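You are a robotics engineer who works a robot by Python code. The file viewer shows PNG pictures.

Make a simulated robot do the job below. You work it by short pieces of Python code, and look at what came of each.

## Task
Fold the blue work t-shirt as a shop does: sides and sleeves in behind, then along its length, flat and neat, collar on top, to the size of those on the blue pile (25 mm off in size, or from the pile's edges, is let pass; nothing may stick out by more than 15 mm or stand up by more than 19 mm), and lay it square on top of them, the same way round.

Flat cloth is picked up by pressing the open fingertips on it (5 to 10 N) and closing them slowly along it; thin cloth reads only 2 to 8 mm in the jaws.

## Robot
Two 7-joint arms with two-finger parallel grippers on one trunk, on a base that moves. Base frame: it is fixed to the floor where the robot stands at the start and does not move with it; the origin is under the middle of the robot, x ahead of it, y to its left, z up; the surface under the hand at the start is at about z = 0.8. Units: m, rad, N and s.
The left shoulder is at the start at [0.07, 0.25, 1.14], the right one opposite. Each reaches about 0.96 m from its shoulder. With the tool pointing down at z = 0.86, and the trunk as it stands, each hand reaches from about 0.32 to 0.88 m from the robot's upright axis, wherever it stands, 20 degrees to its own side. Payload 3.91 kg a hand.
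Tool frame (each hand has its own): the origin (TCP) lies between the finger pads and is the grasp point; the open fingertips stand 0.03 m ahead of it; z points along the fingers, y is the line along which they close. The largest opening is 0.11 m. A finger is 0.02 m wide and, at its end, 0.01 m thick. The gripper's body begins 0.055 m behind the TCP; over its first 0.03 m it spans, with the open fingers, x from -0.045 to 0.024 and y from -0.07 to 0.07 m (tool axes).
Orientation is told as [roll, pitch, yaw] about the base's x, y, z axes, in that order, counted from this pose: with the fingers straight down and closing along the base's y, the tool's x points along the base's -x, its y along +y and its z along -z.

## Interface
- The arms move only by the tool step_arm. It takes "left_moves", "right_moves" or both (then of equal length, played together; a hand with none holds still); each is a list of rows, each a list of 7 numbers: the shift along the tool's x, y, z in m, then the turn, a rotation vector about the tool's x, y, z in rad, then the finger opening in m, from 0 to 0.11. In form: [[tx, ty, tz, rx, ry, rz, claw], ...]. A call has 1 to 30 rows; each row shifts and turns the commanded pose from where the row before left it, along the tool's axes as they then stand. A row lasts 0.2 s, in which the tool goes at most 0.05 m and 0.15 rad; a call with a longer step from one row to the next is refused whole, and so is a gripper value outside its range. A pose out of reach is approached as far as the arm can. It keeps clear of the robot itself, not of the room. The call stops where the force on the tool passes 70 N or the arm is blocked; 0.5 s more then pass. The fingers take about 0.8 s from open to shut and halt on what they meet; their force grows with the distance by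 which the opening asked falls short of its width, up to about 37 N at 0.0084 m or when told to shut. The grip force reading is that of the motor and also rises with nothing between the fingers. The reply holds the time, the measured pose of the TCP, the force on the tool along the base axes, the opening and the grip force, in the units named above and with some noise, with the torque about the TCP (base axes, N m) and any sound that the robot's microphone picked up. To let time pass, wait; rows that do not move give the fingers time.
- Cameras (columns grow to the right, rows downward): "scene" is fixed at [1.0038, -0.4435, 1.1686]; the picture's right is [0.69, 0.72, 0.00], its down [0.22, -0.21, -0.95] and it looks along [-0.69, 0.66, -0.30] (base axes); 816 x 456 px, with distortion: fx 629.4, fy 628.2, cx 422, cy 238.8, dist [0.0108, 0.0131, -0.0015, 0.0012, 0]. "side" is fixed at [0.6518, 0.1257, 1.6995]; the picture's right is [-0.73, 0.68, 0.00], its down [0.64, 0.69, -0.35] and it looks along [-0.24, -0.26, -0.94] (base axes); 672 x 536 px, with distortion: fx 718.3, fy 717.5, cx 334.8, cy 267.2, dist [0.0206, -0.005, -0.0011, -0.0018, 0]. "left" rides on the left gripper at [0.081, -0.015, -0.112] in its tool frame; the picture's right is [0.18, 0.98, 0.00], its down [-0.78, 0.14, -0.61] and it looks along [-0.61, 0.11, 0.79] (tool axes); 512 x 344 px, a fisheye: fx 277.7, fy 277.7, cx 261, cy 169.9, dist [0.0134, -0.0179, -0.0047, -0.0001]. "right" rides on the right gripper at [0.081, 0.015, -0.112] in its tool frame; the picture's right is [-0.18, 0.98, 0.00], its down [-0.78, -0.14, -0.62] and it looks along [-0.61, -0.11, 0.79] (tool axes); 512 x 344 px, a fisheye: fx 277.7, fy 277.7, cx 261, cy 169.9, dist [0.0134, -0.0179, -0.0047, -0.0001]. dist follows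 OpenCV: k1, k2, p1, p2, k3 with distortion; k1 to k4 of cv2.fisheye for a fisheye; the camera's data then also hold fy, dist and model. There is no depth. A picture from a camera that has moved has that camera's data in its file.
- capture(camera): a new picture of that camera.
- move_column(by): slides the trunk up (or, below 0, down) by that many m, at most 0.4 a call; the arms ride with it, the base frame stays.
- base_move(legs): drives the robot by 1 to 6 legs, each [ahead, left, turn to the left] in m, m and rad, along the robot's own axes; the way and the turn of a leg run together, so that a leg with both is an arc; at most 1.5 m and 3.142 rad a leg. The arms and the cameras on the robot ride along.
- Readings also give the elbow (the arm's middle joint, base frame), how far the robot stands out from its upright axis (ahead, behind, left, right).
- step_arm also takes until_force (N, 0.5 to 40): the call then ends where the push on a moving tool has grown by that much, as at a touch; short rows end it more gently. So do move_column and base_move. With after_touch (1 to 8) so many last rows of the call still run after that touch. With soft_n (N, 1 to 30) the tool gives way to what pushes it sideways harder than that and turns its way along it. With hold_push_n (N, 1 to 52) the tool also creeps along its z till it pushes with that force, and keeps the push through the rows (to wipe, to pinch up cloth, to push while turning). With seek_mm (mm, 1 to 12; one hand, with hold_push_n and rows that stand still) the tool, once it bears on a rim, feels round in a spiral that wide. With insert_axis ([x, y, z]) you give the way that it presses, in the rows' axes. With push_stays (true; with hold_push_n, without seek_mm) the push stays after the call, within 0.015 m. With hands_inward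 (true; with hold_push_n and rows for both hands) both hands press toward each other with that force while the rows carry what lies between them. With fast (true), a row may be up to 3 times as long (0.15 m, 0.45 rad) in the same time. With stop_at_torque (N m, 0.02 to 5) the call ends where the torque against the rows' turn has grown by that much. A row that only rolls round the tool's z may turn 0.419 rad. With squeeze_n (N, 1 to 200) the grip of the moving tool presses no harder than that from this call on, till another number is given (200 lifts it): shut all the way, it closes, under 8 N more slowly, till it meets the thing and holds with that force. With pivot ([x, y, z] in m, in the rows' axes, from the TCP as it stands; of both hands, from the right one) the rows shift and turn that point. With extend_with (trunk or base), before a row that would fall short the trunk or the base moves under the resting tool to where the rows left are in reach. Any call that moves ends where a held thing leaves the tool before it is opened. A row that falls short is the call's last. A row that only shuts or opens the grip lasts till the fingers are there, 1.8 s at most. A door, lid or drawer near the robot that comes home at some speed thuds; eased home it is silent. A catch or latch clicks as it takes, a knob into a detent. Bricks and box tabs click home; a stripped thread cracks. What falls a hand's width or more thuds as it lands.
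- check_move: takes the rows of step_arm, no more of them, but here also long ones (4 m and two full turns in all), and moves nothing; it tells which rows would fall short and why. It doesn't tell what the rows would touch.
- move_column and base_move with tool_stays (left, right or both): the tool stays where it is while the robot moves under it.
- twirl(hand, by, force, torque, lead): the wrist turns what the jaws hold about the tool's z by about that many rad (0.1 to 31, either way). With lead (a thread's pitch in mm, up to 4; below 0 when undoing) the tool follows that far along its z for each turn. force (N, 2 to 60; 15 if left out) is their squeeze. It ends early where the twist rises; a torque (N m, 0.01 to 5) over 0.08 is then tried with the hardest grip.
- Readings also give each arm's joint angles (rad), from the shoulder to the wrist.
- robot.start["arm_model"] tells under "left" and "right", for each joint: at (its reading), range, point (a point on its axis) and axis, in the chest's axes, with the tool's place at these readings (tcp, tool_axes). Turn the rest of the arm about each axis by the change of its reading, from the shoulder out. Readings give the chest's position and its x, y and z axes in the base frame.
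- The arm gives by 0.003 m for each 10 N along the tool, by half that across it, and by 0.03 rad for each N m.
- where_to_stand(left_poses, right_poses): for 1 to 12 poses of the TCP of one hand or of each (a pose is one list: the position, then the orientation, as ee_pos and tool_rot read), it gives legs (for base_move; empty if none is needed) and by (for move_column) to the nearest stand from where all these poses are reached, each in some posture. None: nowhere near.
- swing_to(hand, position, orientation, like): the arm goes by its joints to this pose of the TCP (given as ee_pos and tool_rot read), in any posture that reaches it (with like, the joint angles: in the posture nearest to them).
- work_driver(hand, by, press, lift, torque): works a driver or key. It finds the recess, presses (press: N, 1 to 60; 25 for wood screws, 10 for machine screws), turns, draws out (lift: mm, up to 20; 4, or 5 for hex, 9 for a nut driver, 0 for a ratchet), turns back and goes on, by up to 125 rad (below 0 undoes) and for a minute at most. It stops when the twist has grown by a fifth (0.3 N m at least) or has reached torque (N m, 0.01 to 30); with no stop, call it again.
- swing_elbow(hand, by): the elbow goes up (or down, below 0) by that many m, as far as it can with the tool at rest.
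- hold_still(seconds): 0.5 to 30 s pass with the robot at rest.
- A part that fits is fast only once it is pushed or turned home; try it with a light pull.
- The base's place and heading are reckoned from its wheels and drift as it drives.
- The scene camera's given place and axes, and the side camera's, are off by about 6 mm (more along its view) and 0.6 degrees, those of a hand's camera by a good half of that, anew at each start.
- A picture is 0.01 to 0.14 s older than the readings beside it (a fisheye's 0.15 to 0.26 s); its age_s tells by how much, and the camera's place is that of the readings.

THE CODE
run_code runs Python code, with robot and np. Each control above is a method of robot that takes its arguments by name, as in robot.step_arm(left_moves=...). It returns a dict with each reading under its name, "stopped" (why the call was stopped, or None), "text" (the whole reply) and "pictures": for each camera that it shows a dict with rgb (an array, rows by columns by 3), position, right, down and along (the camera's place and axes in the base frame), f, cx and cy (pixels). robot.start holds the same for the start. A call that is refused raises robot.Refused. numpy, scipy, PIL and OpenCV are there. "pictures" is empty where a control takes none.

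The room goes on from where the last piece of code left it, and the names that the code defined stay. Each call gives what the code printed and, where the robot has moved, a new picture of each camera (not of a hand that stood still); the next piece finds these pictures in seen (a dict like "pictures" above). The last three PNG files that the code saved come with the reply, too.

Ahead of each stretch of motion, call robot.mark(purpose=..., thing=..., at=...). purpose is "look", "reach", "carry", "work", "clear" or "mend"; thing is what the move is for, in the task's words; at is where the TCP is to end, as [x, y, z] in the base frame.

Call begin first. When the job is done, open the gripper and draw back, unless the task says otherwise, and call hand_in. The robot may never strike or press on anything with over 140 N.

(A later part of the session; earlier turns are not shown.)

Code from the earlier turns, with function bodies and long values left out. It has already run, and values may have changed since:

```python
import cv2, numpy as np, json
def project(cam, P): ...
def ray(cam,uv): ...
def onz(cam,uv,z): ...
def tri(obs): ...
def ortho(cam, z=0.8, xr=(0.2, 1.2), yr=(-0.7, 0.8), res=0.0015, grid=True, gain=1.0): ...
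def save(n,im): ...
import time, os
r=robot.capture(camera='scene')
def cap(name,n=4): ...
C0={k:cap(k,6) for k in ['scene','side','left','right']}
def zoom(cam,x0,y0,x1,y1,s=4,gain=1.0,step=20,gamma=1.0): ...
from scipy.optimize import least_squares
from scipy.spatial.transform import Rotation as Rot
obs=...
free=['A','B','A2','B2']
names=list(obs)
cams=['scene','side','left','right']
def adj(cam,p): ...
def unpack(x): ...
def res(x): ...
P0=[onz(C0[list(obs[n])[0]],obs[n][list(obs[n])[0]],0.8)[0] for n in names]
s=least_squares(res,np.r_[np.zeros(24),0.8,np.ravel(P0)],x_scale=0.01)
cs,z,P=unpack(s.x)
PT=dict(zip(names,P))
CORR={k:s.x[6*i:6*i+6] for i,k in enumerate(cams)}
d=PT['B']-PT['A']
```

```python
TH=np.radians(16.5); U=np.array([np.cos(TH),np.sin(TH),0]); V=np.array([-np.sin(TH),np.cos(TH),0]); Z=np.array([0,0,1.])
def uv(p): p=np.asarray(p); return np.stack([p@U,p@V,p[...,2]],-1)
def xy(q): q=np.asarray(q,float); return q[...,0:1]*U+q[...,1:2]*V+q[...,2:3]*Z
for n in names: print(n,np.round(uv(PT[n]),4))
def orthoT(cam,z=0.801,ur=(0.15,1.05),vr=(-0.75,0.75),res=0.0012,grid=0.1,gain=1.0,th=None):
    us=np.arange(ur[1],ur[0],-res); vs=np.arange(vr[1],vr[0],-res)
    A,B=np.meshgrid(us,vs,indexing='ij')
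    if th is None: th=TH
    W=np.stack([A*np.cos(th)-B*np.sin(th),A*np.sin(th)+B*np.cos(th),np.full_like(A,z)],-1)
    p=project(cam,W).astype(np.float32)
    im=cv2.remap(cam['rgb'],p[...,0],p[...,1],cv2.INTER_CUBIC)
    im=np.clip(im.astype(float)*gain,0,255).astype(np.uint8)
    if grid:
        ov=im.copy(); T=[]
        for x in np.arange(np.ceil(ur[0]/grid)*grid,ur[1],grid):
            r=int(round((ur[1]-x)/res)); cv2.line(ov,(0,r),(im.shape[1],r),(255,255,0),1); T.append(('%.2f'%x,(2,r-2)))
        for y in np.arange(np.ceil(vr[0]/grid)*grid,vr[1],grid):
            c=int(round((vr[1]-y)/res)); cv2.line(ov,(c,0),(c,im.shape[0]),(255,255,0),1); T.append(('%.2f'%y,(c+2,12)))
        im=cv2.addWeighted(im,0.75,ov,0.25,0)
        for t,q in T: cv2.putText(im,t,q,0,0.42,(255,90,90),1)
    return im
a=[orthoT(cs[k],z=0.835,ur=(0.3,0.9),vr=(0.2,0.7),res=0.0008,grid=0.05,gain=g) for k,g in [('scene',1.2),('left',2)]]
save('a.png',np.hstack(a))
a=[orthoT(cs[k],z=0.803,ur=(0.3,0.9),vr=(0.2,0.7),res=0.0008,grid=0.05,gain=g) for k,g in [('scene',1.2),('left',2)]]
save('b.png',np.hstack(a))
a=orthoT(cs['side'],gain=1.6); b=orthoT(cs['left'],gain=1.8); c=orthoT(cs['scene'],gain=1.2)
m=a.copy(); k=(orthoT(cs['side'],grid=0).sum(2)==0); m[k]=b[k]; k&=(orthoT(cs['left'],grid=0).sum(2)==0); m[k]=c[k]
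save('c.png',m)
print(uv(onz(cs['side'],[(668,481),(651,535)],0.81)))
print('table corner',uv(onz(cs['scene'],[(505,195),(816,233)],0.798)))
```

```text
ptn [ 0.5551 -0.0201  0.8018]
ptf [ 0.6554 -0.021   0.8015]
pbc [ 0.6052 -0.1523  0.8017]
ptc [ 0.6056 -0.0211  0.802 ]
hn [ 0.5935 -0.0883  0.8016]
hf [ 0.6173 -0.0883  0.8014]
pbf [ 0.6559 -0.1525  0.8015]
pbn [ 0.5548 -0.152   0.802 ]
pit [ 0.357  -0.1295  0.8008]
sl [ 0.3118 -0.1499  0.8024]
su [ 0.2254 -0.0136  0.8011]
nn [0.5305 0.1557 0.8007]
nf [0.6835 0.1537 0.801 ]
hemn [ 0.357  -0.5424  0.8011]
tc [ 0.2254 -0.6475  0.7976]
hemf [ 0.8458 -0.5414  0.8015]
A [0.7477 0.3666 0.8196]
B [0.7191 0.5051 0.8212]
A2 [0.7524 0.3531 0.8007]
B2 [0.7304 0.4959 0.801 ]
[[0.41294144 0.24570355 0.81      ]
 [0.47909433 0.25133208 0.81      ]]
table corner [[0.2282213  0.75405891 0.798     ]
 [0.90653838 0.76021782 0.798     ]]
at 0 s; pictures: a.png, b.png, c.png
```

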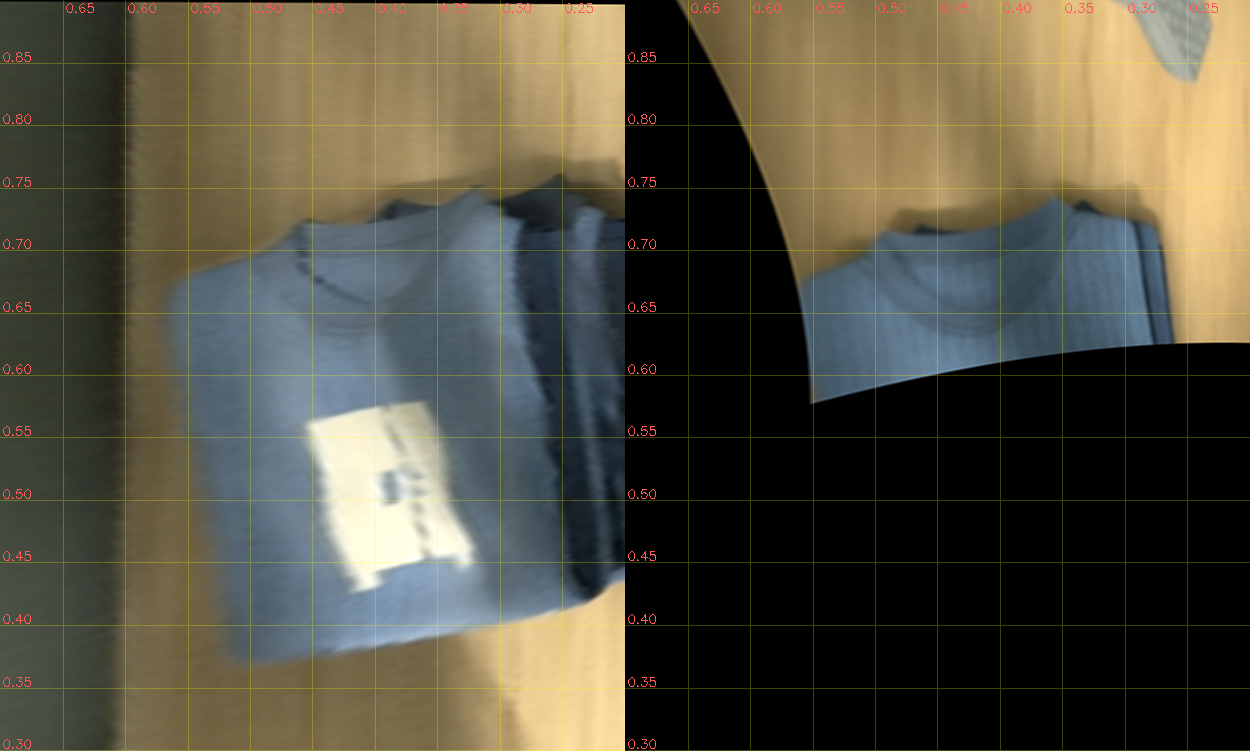

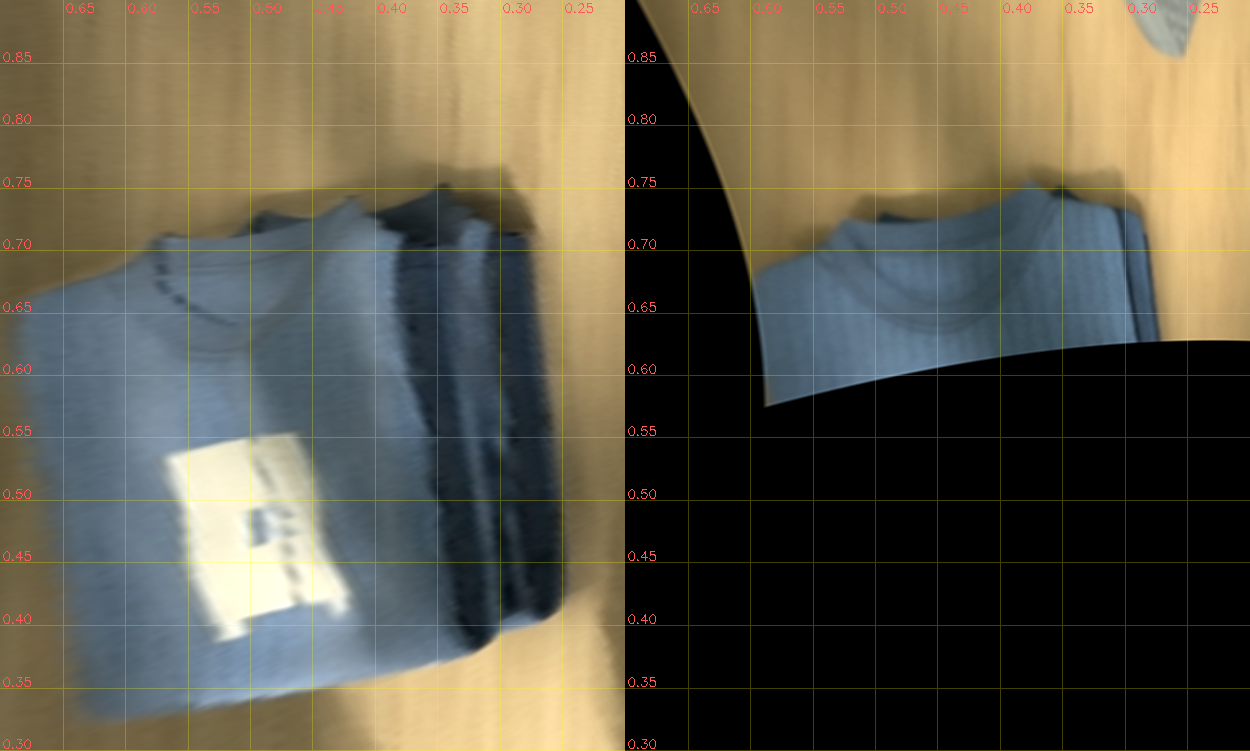

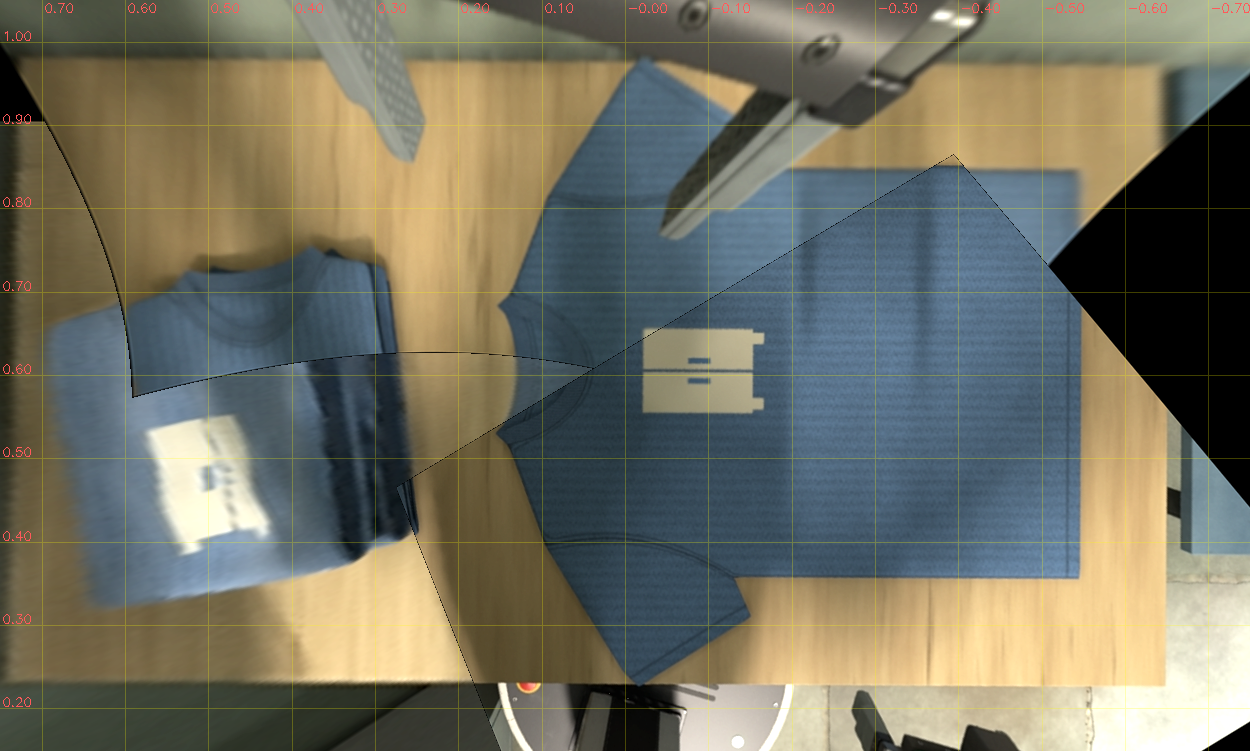

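```python
R0=np.diag([-1.,1,-1])
def Rof(rpy): return Rot.from_euler('xyz',rpy).as_matrix()@R0
def rpyof(R): return Rot.from_matrix(R@R0).as_euler('xyz')
def rax(a,deg): return Rot.from_rotvec(np.asarray(a,float)*np.radians(deg)).as_matrix()
def Ryaw(deg): return rax(Z,16.5+deg)@R0     # yaw counted from the table's axes
ST=robot.start
AM=robot.start['arm_model']
def fk(hand,q):
    m=AM[hand]; R=np.eye(3); t=np.zeros(3); pts=[];axs=[]
    for i in range(7):
        p=R@np.array(m['point'][i])+t; a=R@np.array(m['axis'][i]); a/=np.linalg.norm(a)
        pts.append(p);axs.append(a)
        D=Rot.from_rotvec(a*(q[i]-m['at'][i])).as_matrix()
        R=D@R; t=D@(t-p)+p
    return R@np.array(m['tcp'])+t, R@np.array(m['tool_axes']).T, np.array(pts),np.array(axs)
def ik(hand,p,R,q0,it=60):
    q=np.array(q0,float); rg=np.array(AM[hand]['range']); lo=rg[:,0]+0.05; hi=rg[:,1]-0.05
    for _ in range(it):
        t,Q,pts,axs=fk(hand,q)
        e=np.r_[p-t,0.3*Rot.from_matrix(R@Q.T).as_rotvec()]
        if np.linalg.norm(e)<2e-4: break
        J=np.vstack([np.cross(axs,t-pts).T,0.3*axs.T])
        w=np.ones(7)
        for k in range(2):
            Jw=J*w; dq=w*(Jw.T@np.linalg.solve(Jw@Jw.T+1e-4*np.eye(6),e))
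            blk=((q<=lo+1e-6)&(dq<0))|((q>=hi-1e-6)&(dq>0)); w[blk]=0
        dq*=min(1,0.25/max(1e-9,np.abs(dq).max())); q=np.clip(q+dq,lo,hi)
    return q,np.linalg.norm(e),pts[3]
def chest_of(ub,vb,yawdeg,zc):
    return xy([ub,vb,zc]),rax(Z,16.5+yawdeg)
def trypath(hand,poses,chest,q0):
    q=q0
    for pu,R in poses:
        c,Rc=chest
        q,e,el=ik(hand,Rc.T@(xy(pu)-c),Rc.T@R,q)
        print(hand,np.round(pu,3),'err %.4f'%e,np.round(q,2),'elbow',np.round(uv(Rc@el+c),2))
    return q
for dz in [0.1,0.2]:
  print('dz',dz)
  for hand,v,yw in [('left',0.09,-90),('right',-0.52,90)]:
    Rb=Ryaw(yw)
    T=lambda t: rax(V,-t)@Rb   # tips point away from the robot for t>0
    trypath(hand,[((0.747,v,0.9),T(0)),((0.747,v,0.83),T(0)),((0.8,v,1.1),T(10)),((0.87,v,1.37),T(30)),((0.6,v,1.1),T(30)),((0.45,v,0.97),T(35)),((0.30,v,0.845),T(45)),((0.27,v,0.90),T(45))],chest_of(0,-0.215,0,1.14+dz),AM[hand]['at'])
print(rax(V,-30)@np.array([0,0,-1.])@U)
import shutil; print(shutil.which('gcc'),shutil.which('cc'))
```

```text
dz 0.1
left [0.747 0.09  0.9  ] err 0.0000 [ 1.42  0.54 -1.74  0.97  1.6  -1.3  -1.13] elbow [0.42 0.22 1.19]
left [0.747 0.09  0.83 ] err 0.0001 [ 1.32  0.48 -1.74  0.85  1.59 -1.21 -1.19] elbow [0.42 0.2  1.15]
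left [0.8  0.09 1.1 ] err 0.0000 [ 1.68  0.53 -1.68  0.94  1.61 -1.43 -1.16] elbow [0.42 0.22 1.28]
left [0.87 0.09 1.37] err 0.0001 [ 1.96  0.18 -1.58  0.23  1.57 -1.44 -1.53] elbow [0.43 0.09 1.39]
left [0.6  0.09 1.1 ] err 0.0000 [ 1.78  1.07 -1.76  2.02  1.22 -1.23 -0.54] elbow [0.27 0.38 1.28]
left [0.45 0.09 0.97] err 0.0000 [ 1.52  1.29 -1.95  2.44  0.6  -1.14 -0.16] elbow [0.19 0.41 1.23]
left [0.3   0.09  0.845] err 0.0097 [ 1.02  1.26 -2.3   2.46 -0.49 -1.26  0.39] elbow [0.17 0.41 1.16]
left [0.27 0.09 0.9 ] err 0.0666 [ 1.13  1.31 -2.5   2.46 -0.68 -1.24  0.49] elbow [0.16 0.42 1.18]
right [ 0.747 -0.52   0.9  ] err 0.0000 [ 1.39  0.54 -1.65  0.97  1.54 -1.34 -1.13] elbow [ 0.41 -0.65  1.18]
right [ 0.747 -0.52   0.83 ] err 0.0001 [ 1.29  0.48 -1.66  0.85  1.53 -1.24 -1.18] elbow [ 0.42 -0.63  1.14]
right [ 0.8  -0.52  1.1 ] err 0.0000 [ 1.64  0.53 -1.59  0.94  1.54 -1.46 -1.16] elbow [ 0.42 -0.65  1.27]
right [ 0.87 -0.52  1.37] err 0.0001 [ 1.95  0.18 -1.51  0.22  1.5  -1.45 -1.53] elbow [ 0.43 -0.52  1.39]
right [ 0.6  -0.52  1.1 ] err 0.0000 [ 1.69  1.08 -1.65  2.02  1.2  -1.27 -0.56] elbow [ 0.27 -0.81  1.26]
right [ 0.45 -0.52  0.97] err 0.0000 [ 1.42  1.3  -1.84  2.44  0.61 -1.16 -0.18] elbow [ 0.19 -0.85  1.22]
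right [ 0.3   -0.52   0.845] err 0.0101 [ 0.99  1.27 -2.26  2.46 -0.49 -1.26  0.37] elbow [ 0.17 -0.84  1.16]
right [ 0.27 -0.52  0.9 ] err 0.0670 [ 1.14  1.31 -2.52  2.46 -0.68 -1.24  0.49] elbow [ 0.16 -0.85  1.18]
dz 0.2
left [0.747 0.09  0.9  ] err 0.0001 [ 1.28  0.44 -1.75  0.78  1.6  -1.17 -1.22] elbow [0.42 0.19 1.23]
left [0.747 0.09  0.83 ] err 0.0000 [ 1.17  0.32 -1.73  0.51  1.63 -1.1  -1.36] elbow [0.42 0.14 1.19]
left [0.8  0.09 1.1 ] err 0.0002 [ 1.56  0.52 -1.72  0.94  1.59 -1.28 -1.15] elbow [0.42 0.22 1.33]
left [0.87 0.09 1.37] err 0.0000 [ 1.85  0.41 -1.63  0.7   1.55 -1.31 -1.27] elbow [0.43 0.18 1.45]
left [0.6  0.09 1.1 ] err 0.0000 [ 1.63  1.05 -1.86  2.    1.02 -1.07 -0.44] elbow [0.28 0.37 1.35]
left [0.45 0.09 0.97] err 0.0000 [ 1.3   1.19 -2.02  2.3   0.31 -1.04  0.01] elbow [0.22 0.4  1.29]
left [0.3   0.09  0.845] err 0.0000 [ 0.78  1.12 -2.17  2.22 -0.57 -1.24  0.5 ] elbow [0.19 0.39 1.2 ]
left [0.27 0.09 0.9 ] err 0.0000 [ 0.79  1.22 -2.21  2.4  -0.61 -1.3   0.43] elbow [0.17 0.41 1.23]
right [ 0.747 -0.52   0.9  ] err 0.0001 [ 1.26  0.45 -1.69  0.78  1.55 -1.2  -1.22] elbow [ 0.42 -0.62  1.23]
right [ 0.747 -0.52   0.83 ] err 0.0000 [ 1.15  0.32 -1.67  0.51  1.57 -1.11 -1.35] elbow [ 0.42 -0.57  1.18]
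right [ 0.8  -0.52  1.1 ] err 0.0002 [ 1.53  0.53 -1.66  0.94  1.53 -1.31 -1.15] elbow [ 0.42 -0.65  1.32]
right [ 0.87 -0.52  1.37] err 0.0000 [ 1.83  0.41 -1.57  0.7   1.49 -1.33 -1.27] elbow [ 0.43 -0.61  1.44]
right [ 0.6  -0.52  1.1 ] err 0.0000 [ 1.57  1.06 -1.78  2.    1.01 -1.11 -0.46] elbow [ 0.28 -0.8   1.34]
right [ 0.45 -0.52  0.97] err 0.0000 [ 1.23  1.2  -1.94  2.3   0.32 -1.05 -0.02] elbow [ 0.22 -0.83  1.28]
right [ 0.3   -0.52   0.845] err 0.0000 [ 0.73  1.13 -2.11  2.22 -0.57 -1.22  0.47] elbow [ 0.18 -0.82  1.2 ]
right [ 0.27 -0.52  0.9 ] err 0.0000 [ 0.73  1.24 -2.14  2.4  -0.61 -1.29  0.4 ] elbow [ 0.16 -0.84  1.22]
0.49999999999999994
None None
at 0 s; pictures: none, as the robot has not moved
```

```python
from scipy.interpolate import PchipInterpolator, CubicSpline
LOG=[]
def upd(r,show=True):
    global ST
    ST=r
    if show:
        print('t',r.get('time_s'),'stopped:',r['stopped'])
        for h in ['left','right']:
            print(' ',h,'uvz',np.round(uv(np.array(r[h+'_ee_pos'])),4),'rpy',np.round(np.degrees(r[h+'_tool_rot']),1),'F',np.round(uv(np.array(r[h+'_contact_force'])),1),'open',r[h+'_opening'],'grip',r[h+'_grasp_force'],'q',np.round(r[h+'_joint angles'],2))
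        print('  base',r['robot x, y, heading'],'chest',r['chest position'])
    return r
def pose(h): return uv(np.array(ST[h+'_ee_pos'])),Rof(ST[h+'_tool_rot'])
GR={'left':0.11,'right':0.11}
def rows_of(p0,R0_,samples):
    rows=[];p=xy(p0);R=R0_
    for q,Q,g in samples:
        q=xy(q); rows.append([float(a) for a in list(R.T@(q-p))+list(Rot.from_matrix(R.T@Q).as_rotvec())+[g]]); p=q;R=Q
    return rows
def ease(n,ramp=0.25):
    t=(np.arange(n)+0.5)/n
    v=np.ones(n) if ramp<=0 else np.clip(np.minimum(t,1-t)/ramp,0,1)
    return np.cumsum(v)/v.sum()
def sample(start,wps,n,ramp=0.25,knots=None):
    # start (p,R,g), wps list of (p,R,g): a smooth path through them in n rows
    A=[start]+list(wps); P=np.array([a[0] for a in A],float); G=np.array([a[2] for a in A],float)
    Rs=[a[1] for a in A]; Rm=Rs[len(Rs)//2]
    W=np.array([Rot.from_matrix(r@Rm.T).as_rotvec() for r in Rs])
    if knots is None:
        d=np.maximum(np.linalg.norm(np.diff(P,axis=0),axis=1),0.3*np.linalg.norm(np.diff(W,axis=0),axis=1))+1e-4
        knots=np.r_[0,np.cumsum(d)]
    knots=np.array(knots,float)/knots[-1]
    s=np.clip(ease(n,ramp),0,1)
    fp,fw,fg=[PchipInterpolator(knots,x) for x in (P,W,G)]
    return [(fp(t),Rot.from_rotvec(fw(t)).as_matrix()@Rm,float(np.clip(fg(t),0,0.11))) for t in s]
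def plan(left=None,right=None,n=15,ramp=0.25,knots=None):
    out={}
    for h,w in (('left',left),('right',right)):
        if w is None: continue
        p,R=pose(h); out[h+'_moves']=rows_of(p,R,sample((p,R,GR[h]),w,n,ramp,knots))
    return out
def stat(m):
    for k,v in m.items():
        v=np.array(v); print(k,len(v),'max step %.3f m %.3f rad'%(np.linalg.norm(v[:,:3],axis=1).max(),np.linalg.norm(v[:,3:6],axis=1).max()))
def go(m,show=True,**kw):
    r=robot.step_arm(**m,**kw)
    for h in GR:
        if h+'_moves' in m: GR[h]=m[h+'_moves'][-1][6]
    return upd(r,show)
def leg_to(ub,vb,yawdeg):
    x,y,a=ST['robot x, y, heading']; t=xy([ub,vb,0]); d=np.array([t[0]-x,t[1]-y]); th=np.radians(16.5+yawdeg)-a
    d=np.array([[np.cos(a),np.sin(a)],[-np.sin(a),np.cos(a)]])@d
    if abs(th)>1e-3:
        M=np.array([[np.sin(th),-(1-np.cos(th))],[1-np.cos(th),np.sin(th)]])/th; d=np.linalg.solve(M,d)
    return [float(d[0]),float(d[1]),float(th)]
leg=leg_to(0,-0.215,0); print(leg)
robot.mark(purpose='reach',thing='blue work t-shirt',at=[float(a) for a in xy([0.747,0.09,0.83])])
r=upd(robot.base_move(legs=[leg])); print(r['text'])
```

```text
[0.0294908368336362, -0.21241199610538475, 0.2869793265790644]
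t 2.1 stopped: None
  left uvz [0.6233 0.096  1.0903] rpy [-0.1  0.6 16.6] F [ 0.1 -0.3  0.2] open 0.11 grip 0.1 q [ 1.89  0.85 -1.66  1.57  1.79 -1.72  0.73]
  right uvz [ 0.3869 -0.3828  1.099 ] rpy [ 0.2 -0.1 16.7] F [0.3 0.2 0. ] open 0.11 grip 0.0 q [ 1.92  0.84 -1.46  2.29  1.99 -1.69  1.48]
  base [0.0596, -0.2052, 0.291] chest [0.0637, -0.2032, 1.1395]
time_s: 2.1
left_ee_pos: [0.5704, 0.2691, 1.0903]
left_tool_rot: [-0.002, 0.011, 0.29]
left_contact_force: [0.2, -0.3, 0.2]
left_ft_torque: [0.04, 0.02, -0.01]
left_opening: 0.11
left_grasp_force: 0.1
left_joint angles: [1.89, 0.853, -1.665, 1.573, 1.787, -1.719, 0.73]
left_elbow: [0.2277, 0.407, 1.2249]
right_ee_pos: [0.4797, -0.2571, 1.099]
right_tool_rot: [0.004, -0.002, 0.291]
right_contact_force: [0.2, 0.3, 0.0]
right_ft_torque: [-0.05, 0.03, 0.0]
right_opening: 0.11
right_grasp_force: 0.0
right_joint angles: [1.916, 0.836, -1.456, 2.288, 1.986, -1.688, 1.485]
right_elbow: [0.5319, -0.621, 1.2382]
trunk travel left (down, up): [-0.575, 0.365]
robot x, y, heading: [0.0596, -0.2052, 0.291]
stands out: [0.68, 0.29, 0.61, 0.61]
chest position: [0.0637, -0.2032, 1.1395]
chest axes: [[0.9593, 0.2825, -0.0038], [-0.2825, 0.9593, 0.0003], [0.0037, 0.0008, 1.0]]
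at 2 s; pictures: scene, right, left, side
```

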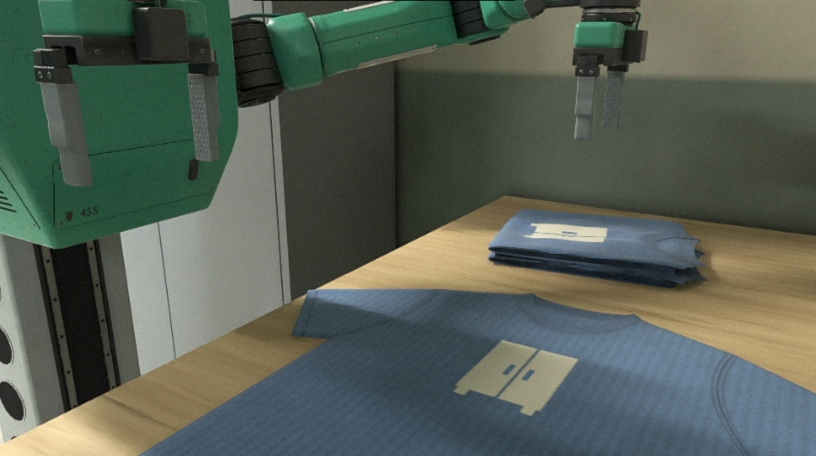

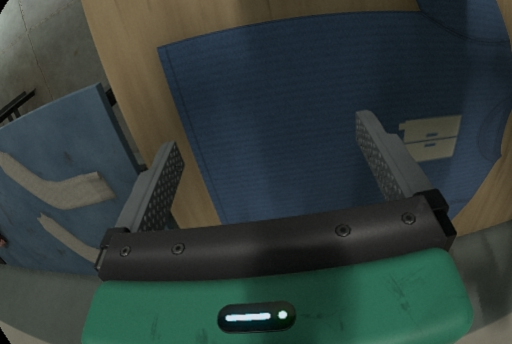

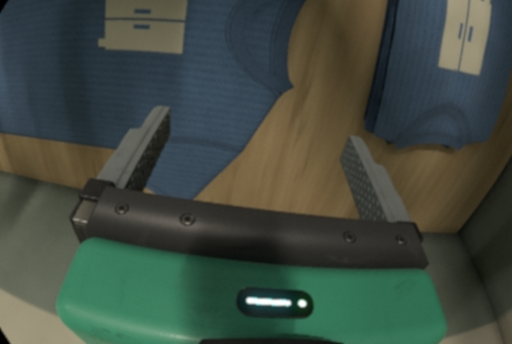

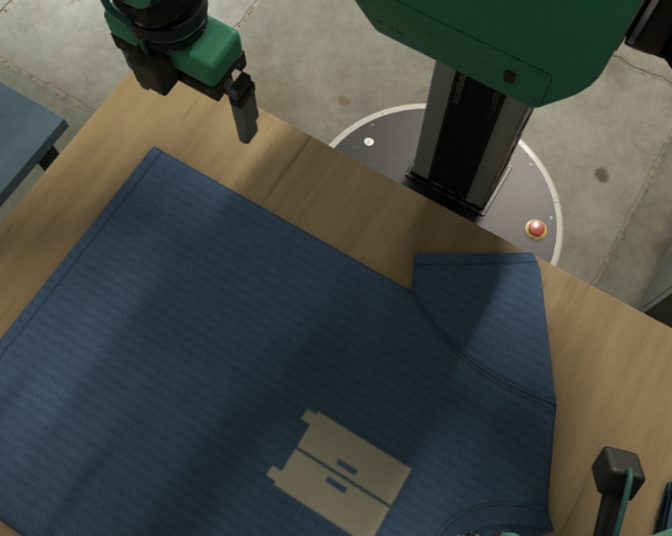

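```python
C1={k:cap(k,6) for k in ['scene','side','left','right']}
def camR(c): return np.array([c['right'],c['down'],c['along']]).T
HC={}
for h in ['left','right']:
    Rc=camR(C0[h]); HC[h]=np.r_[Rc.T@CORR[h][:3],Rc.T@CORR[h][3:]]
def fix(k,c):
    if k in HC:
        Rc=camR(c); return adj(c,np.r_[Rc@HC[k][:3],Rc@HC[k][3:]])
    return adj(c,CORR[k])
F1={k:fix(k,C1[k]) for k in C1}
a=orthoT(F1['left'],gain=1.9); b=orthoT(F1['right'],gain=1.6)
save('a.png',a); save('b.png',b)
save('c.png',zoom(C1['left'],340,0,512,170,6,2.2))
```

```text
at 2 s; pictures: a.png, b.png, c.png
```

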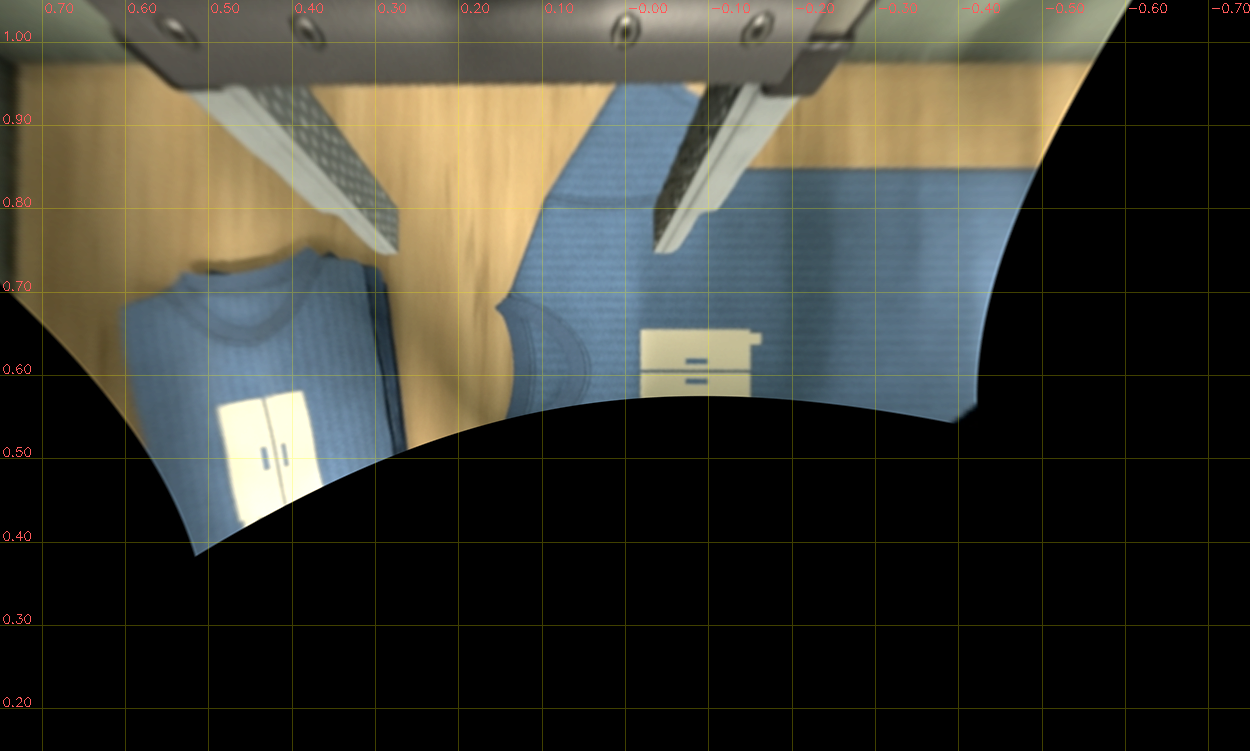

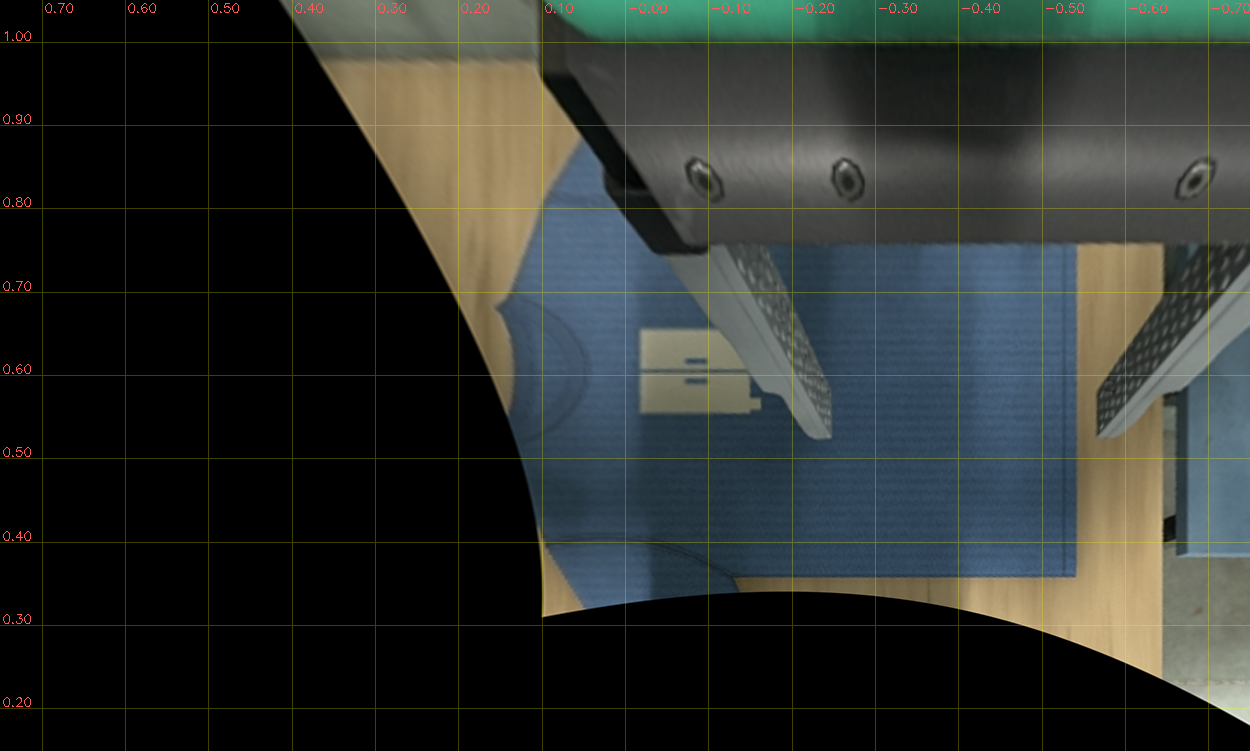

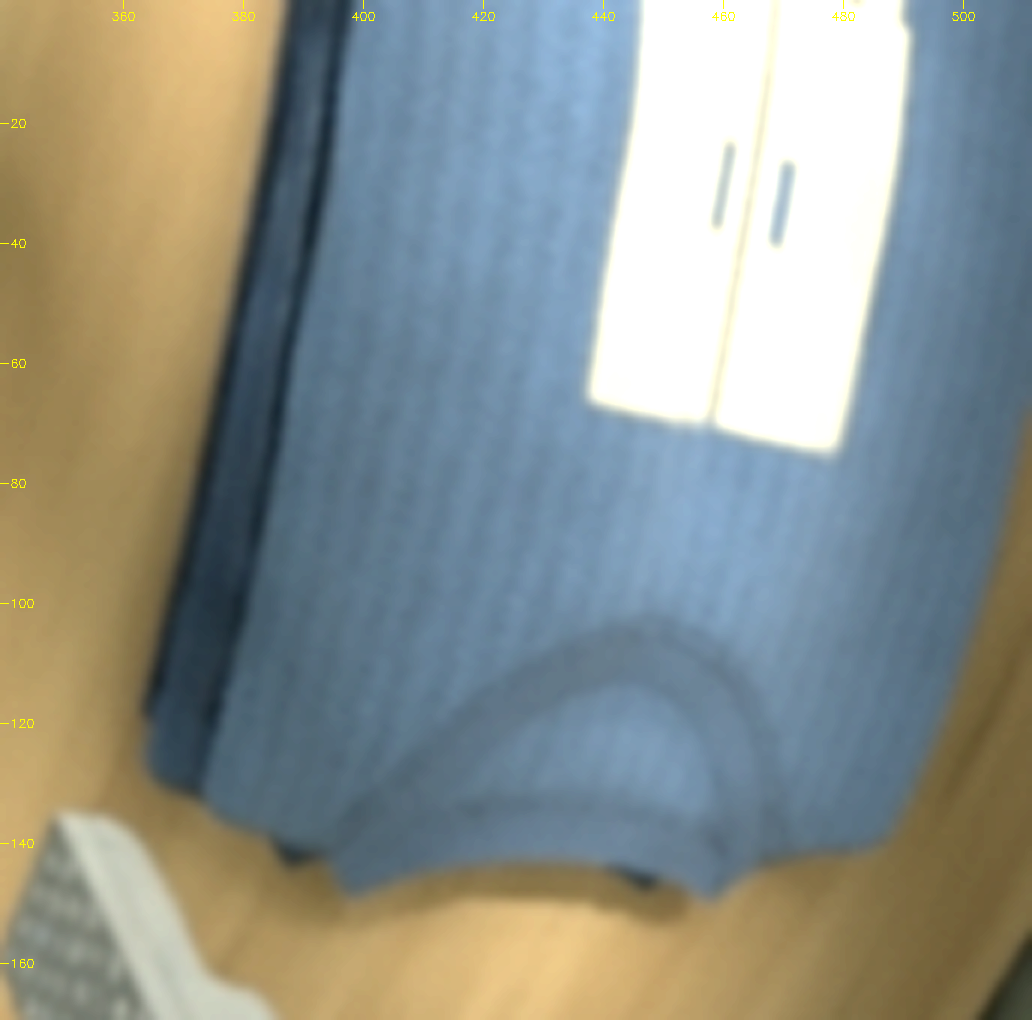

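```python
cl=adj(F1['left'],np.r_[-0.003*V,0,0,0])
for n,a,b in [('print R',(603.3,241.3),(437.8,66)),('print L',(606.7,228),(478.5,74.7)),('sh L',(681,223.5),(487,139.5)),('sh R',(684,268.5),(373,134)),('A',(706,265.5),(398,148.5)),('B',(699,240.5),(458,149.3)),('A2',(706.5,279.3),(388,143.5)),('B2',(704,253),(447,147.5)),('handle L',(569,232),(470,33.3))]:
    p,e=tri([(cs['scene'],a),(cl,b)]); print(n,np.round(uv(p),4),np.round(e,4))
a=[orthoT(c,z=0.828,ur=(0.35,0.85),vr=(0.1,0.5),res=0.0007,grid=0.05,gain=g,th=TH+np.radians(10)) for c,g in [(cs['scene'],1.2),(cl,2)]]
save('a.png',np.hstack(a))
```

```text
print R [0.5794 0.3599 0.8359] [0.0017 0.0017]
print L [0.5616 0.4532 0.8344] [0.001 0.001]
sh L [0.6737 0.5668 0.8301] [0.0035 0.0035]
sh R [0.7224 0.2975 0.8308] [0.0013 0.0013]
A [0.7464 0.3666 0.8184] [0.002 0.002]
B [0.7169 0.5095 0.8185] [0.0017 0.0017]
A2 [0.7509 0.3549 0.7989] [0.0022 0.0022]
B2 [0.7289 0.4977 0.7992] [0.0022 0.0022]
handle L [0.5042 0.4046 0.8304] [0.0013 0.0013]
at 2 s; pictures: a.png
```

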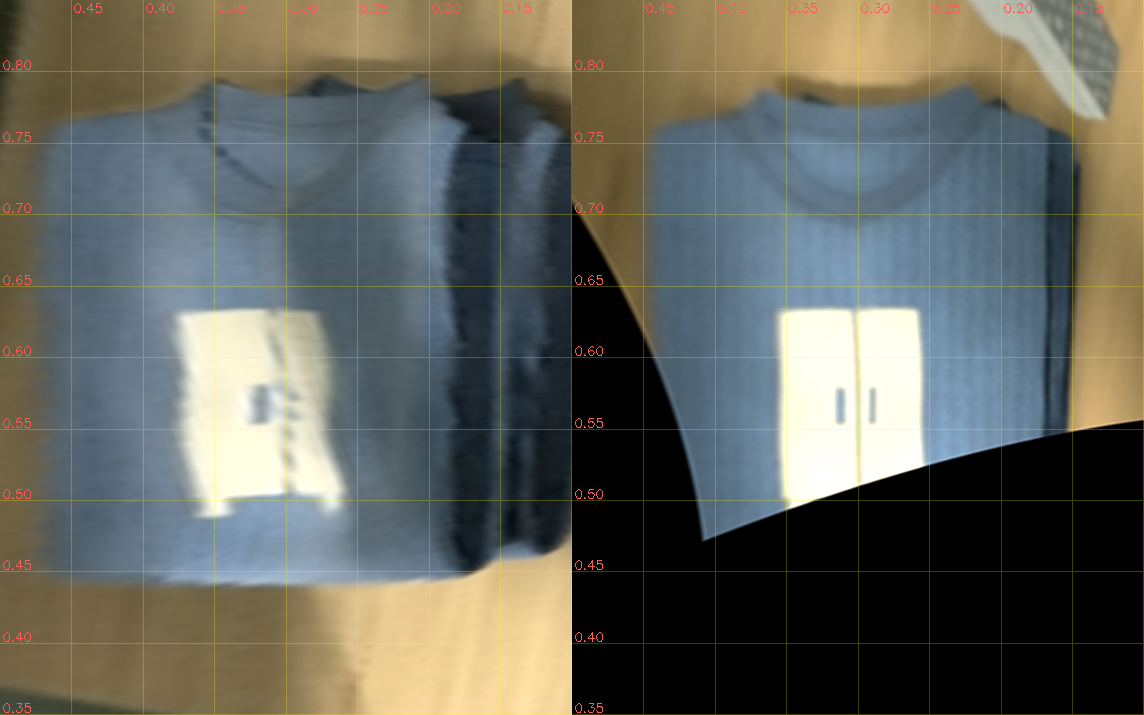

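```python
RL=Ryaw(-90); RR=Ryaw(90)
m=plan(left=[((0.70,0.094,1.0),Ryaw(-50),0.08),((0.746,0.093,0.875),RL,0.06)],
       right=[((0.62,-0.47,1.02),Ryaw(50),0.08),((0.746,-0.517,0.875),RR,0.06)],n=16,knots=[0,0.55,1])
stat(m); print(robot.check_move(**m)['text'])
robot.mark(purpose='reach',thing='blue work t-shirt, far fold line at shoulder and hem',at=[float(a) for a in xy([0.746,0.093,0.83])])
r=go(m)
```

```text
left_moves 16 max step 0.025 m 0.133 rad
right_moves 16 max step 0.041 m 0.132 rad
every row is in reach
t 6.5 stopped: None
  left uvz [0.745  0.0931 0.8763] rpy [ -0.1   0.  -73.2] F [-0.1  0.4 -0.1] open 0.06 grip 0.0 q [ 1.53  0.61 -1.7   1.1   1.61 -1.42 -1.07]
  right uvz [ 0.7449 -0.5165  0.8761] rpy [0.000e+00 1.000e-01 1.066e+02] F [0.1 0.3 0.1] open 0.061 grip 0.0 q [ 1.48  0.61 -1.59  1.1   1.53 -1.47 -1.07]
  base [0.0596, -0.2052, 0.291] chest [0.0644, -0.2027, 1.1396]
at 6 s; pictures: scene, right, left, side
```

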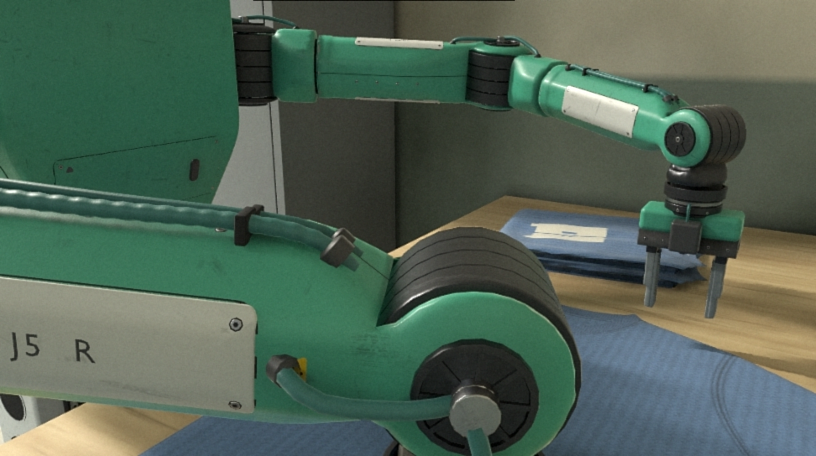

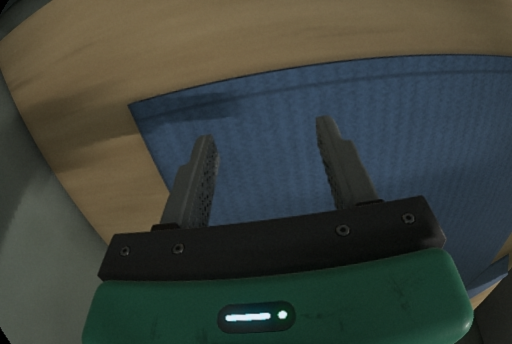

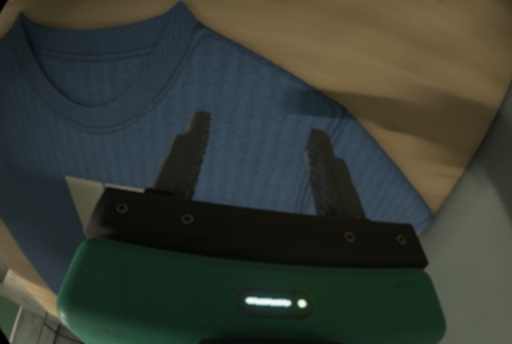

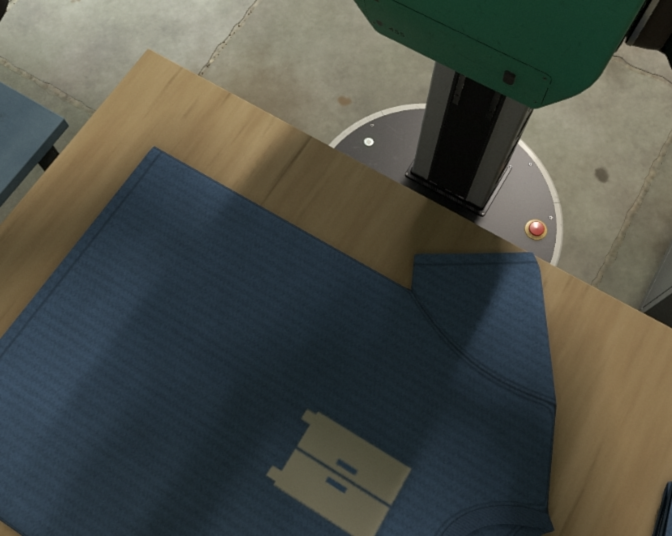

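```python
def snap(ks=('scene','side','left','right'),n=4): return {k:fix(k,cap(k,n)) for k in ks}
F2=snap()
def marks(im,pts,ur,vr,res,col=(255,0,0)):
    for p in pts: cv2.drawMarker(im,(int(round((vr[1]-p[1])/res)),int(round((ur[1]-p[0])/res))),col,cv2.MARKER_CROSS,10,1)
    return im
ur=(0.5,1.0)
a=marks(orthoT(F2['left'],ur=ur,vr=(-0.1,0.25),res=0.0006,grid=0.05,gain=2.2),[(0.71,0.093),(0.78,0.093)],ur,(-0.1,0.25),0.0006)
b=marks(orthoT(F2['right'],ur=ur,vr=(-0.68,-0.33),res=0.0006,grid=0.05,gain=1.8),[(0.71,-0.517),(0.78,-0.517)],ur,(-0.68,-0.33),0.0006)
save('a.png',np.hstack([a,b]))
```

```text
at 6 s; pictures: a.png
```

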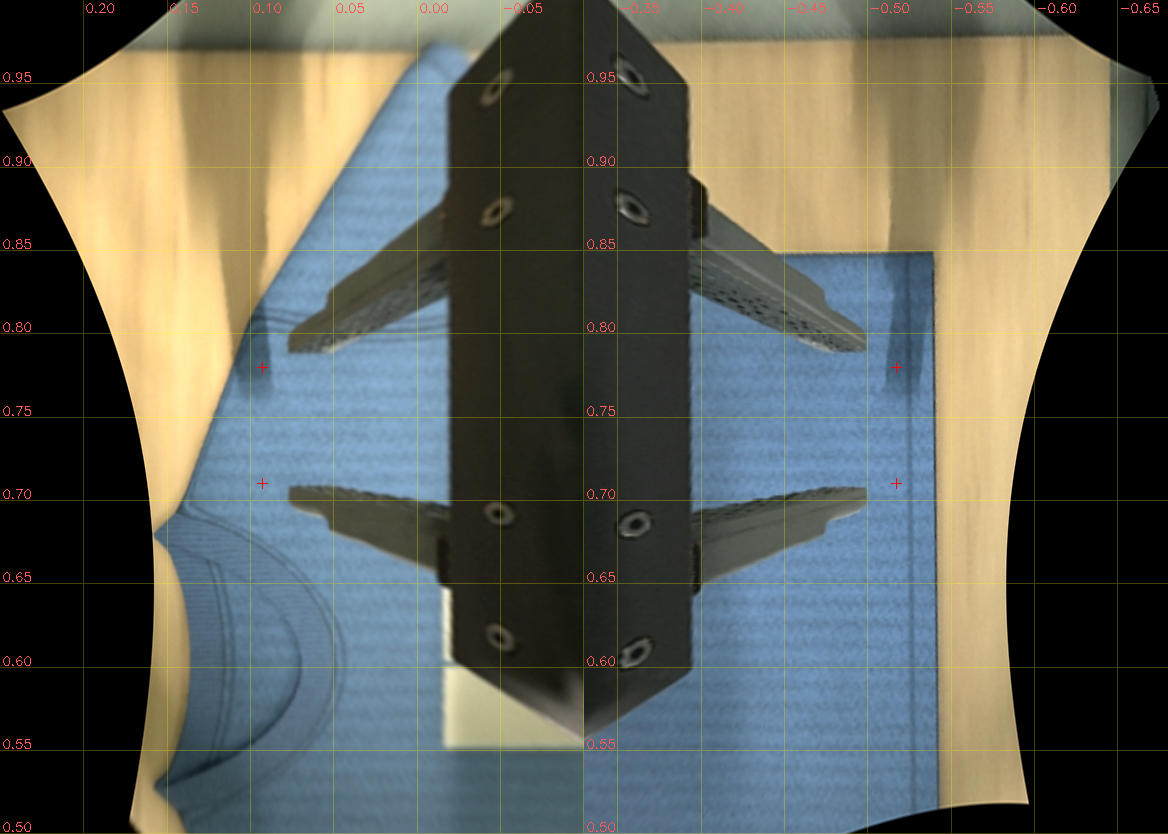

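```python
m=plan(left=[((0.744,0.096,0.85),RL,0.06),((0.744,0.096,0.822),RL,0.06)],right=[((0.744,-0.519,0.85),RR,0.06),((0.744,-0.519,0.822),RR,0.06)],n=10,ramp=0)
robot.mark(purpose='reach',thing='blue work t-shirt, far fold line at shoulder and hem',at=[float(a) for a in xy([0.744,0.096,0.83])])
r=go(m,until_force=3); print(r['text'][:300])
```

```text
t 9.2 stopped: stopped in row 10 (right hand): the force on the tool changed by as much as was asked; the commanded pose now lies on the row's line, as far along as the tool got
  left uvz [0.7446 0.0961 0.8297] rpy [ -0.2   0.  -73.7] F [-0.  -0.1  1.3] open 0.06 grip 0.0 q [ 1.46  0.6  -1.7   1.06  1.58 -1.36 -1.1 ]
  right uvz [ 0.7437 -0.5193  0.8294] rpy [-3.000e-01  1.000e-01  1.066e+02] F [0.5 0.7 2.1] open 0.057 grip 0.3 q [ 1.41  0.6  -1.59  1.08  1.5  -1.4  -1.09]
  base [0.0596, -0.2052, 0.291] chest [0.0641, -0.2027, 1.1395]
time_s: 9.2
left_ee_pos: [0.6866, 0.3036, 0.8297]
left_tool_rot: [-0.003, 0.0, -1.286]
left_contact_force: [0.0, -0.1, 1.3]
left_ft_torque: [-0.05, -0.02, 0.01]
left_opening: 0.06
left_grasp_force: 0.0
left_joint angles: [1.461, 0.595, -1.695, 1.065, 1.58, -1.363, -1.098]
left_elbow: [0.3229, 0.3509
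at 9 s; pictures: scene, right, left, side
```

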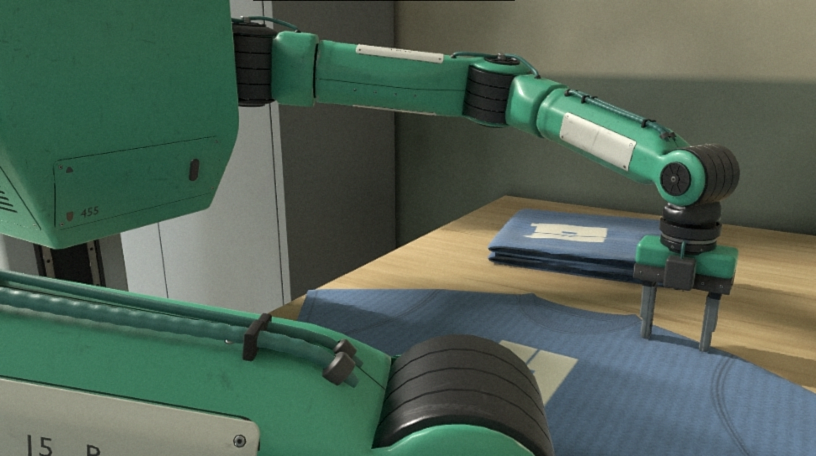

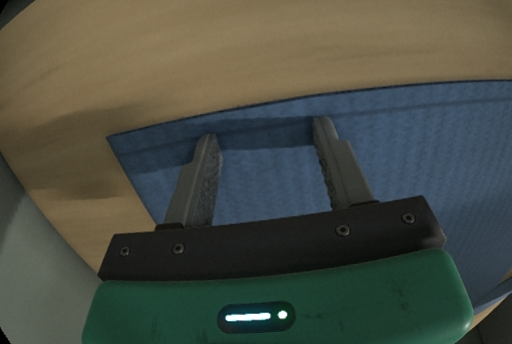

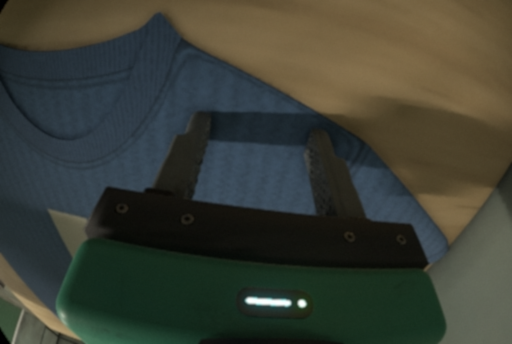

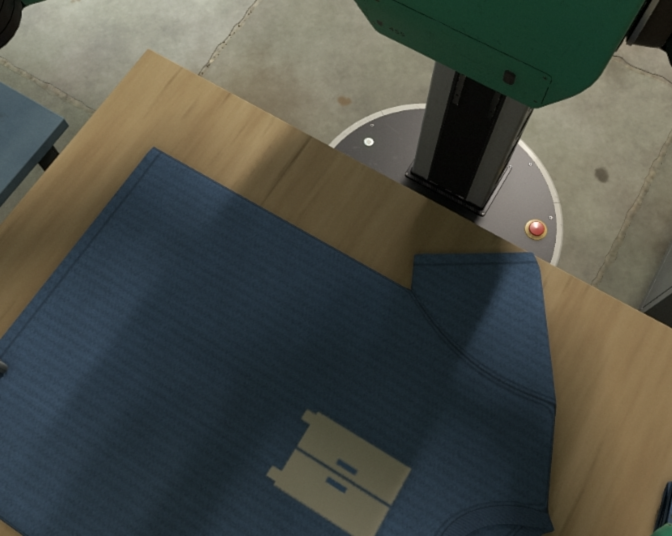

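```python
def pinch_rows(g0,hold=4,step=0.006):
    gs=[g0]*hold+list(np.arange(g0-step,0.011,-step))+[0.006,0,0,0]
    return [[0,0,0,0,0,0,float(g)] for g in gs]
robot.mark(purpose='work',thing='blue work t-shirt, pinch up the far fold line',at=[float(a) for a in xy([0.744,0.096,0.828])])
rw=pinch_rows(0.06)
r=go(dict(left_moves=rw,right_moves=rw),hold_push_n=7); print(r['text'][:200])
```

```text
t 17.8 stopped: None
  left uvz [0.7442 0.0957 0.8291] rpy [  0.   -0.2 -73.9] F [-1.6 -1.   7.8] open 0.004 grip 35.2 q [ 1.45  0.59 -1.69  1.06  1.58 -1.36 -1.1 ]
  right uvz [ 0.744  -0.5192  0.8291] rpy [-3.000e-01 -1.000e-01  1.066e+02] F [0.4 1.1 6.2] open 0.0073 grip 6.3 q [ 1.4   0.59 -1.58  1.06  1.49 -1.4  -1.09]
  base [0.0596, -0.2052, 0.291] chest [0.063, -0.2033, 1.1398]
time_s: 17.8
left_ee_pos: [0.6864, 0.3031, 0.8291]
left_tool_rot: [0.0, -0.003, -1.29]
left_contact_force: [-1.3, -1.4, 7.8]
left_mean force: [-0.82, -1.02, 6.85]
left_ft_torque: [-0.12, 0.1, 0.0]
lef
at 18 s; pictures: scene, right, left, side
```

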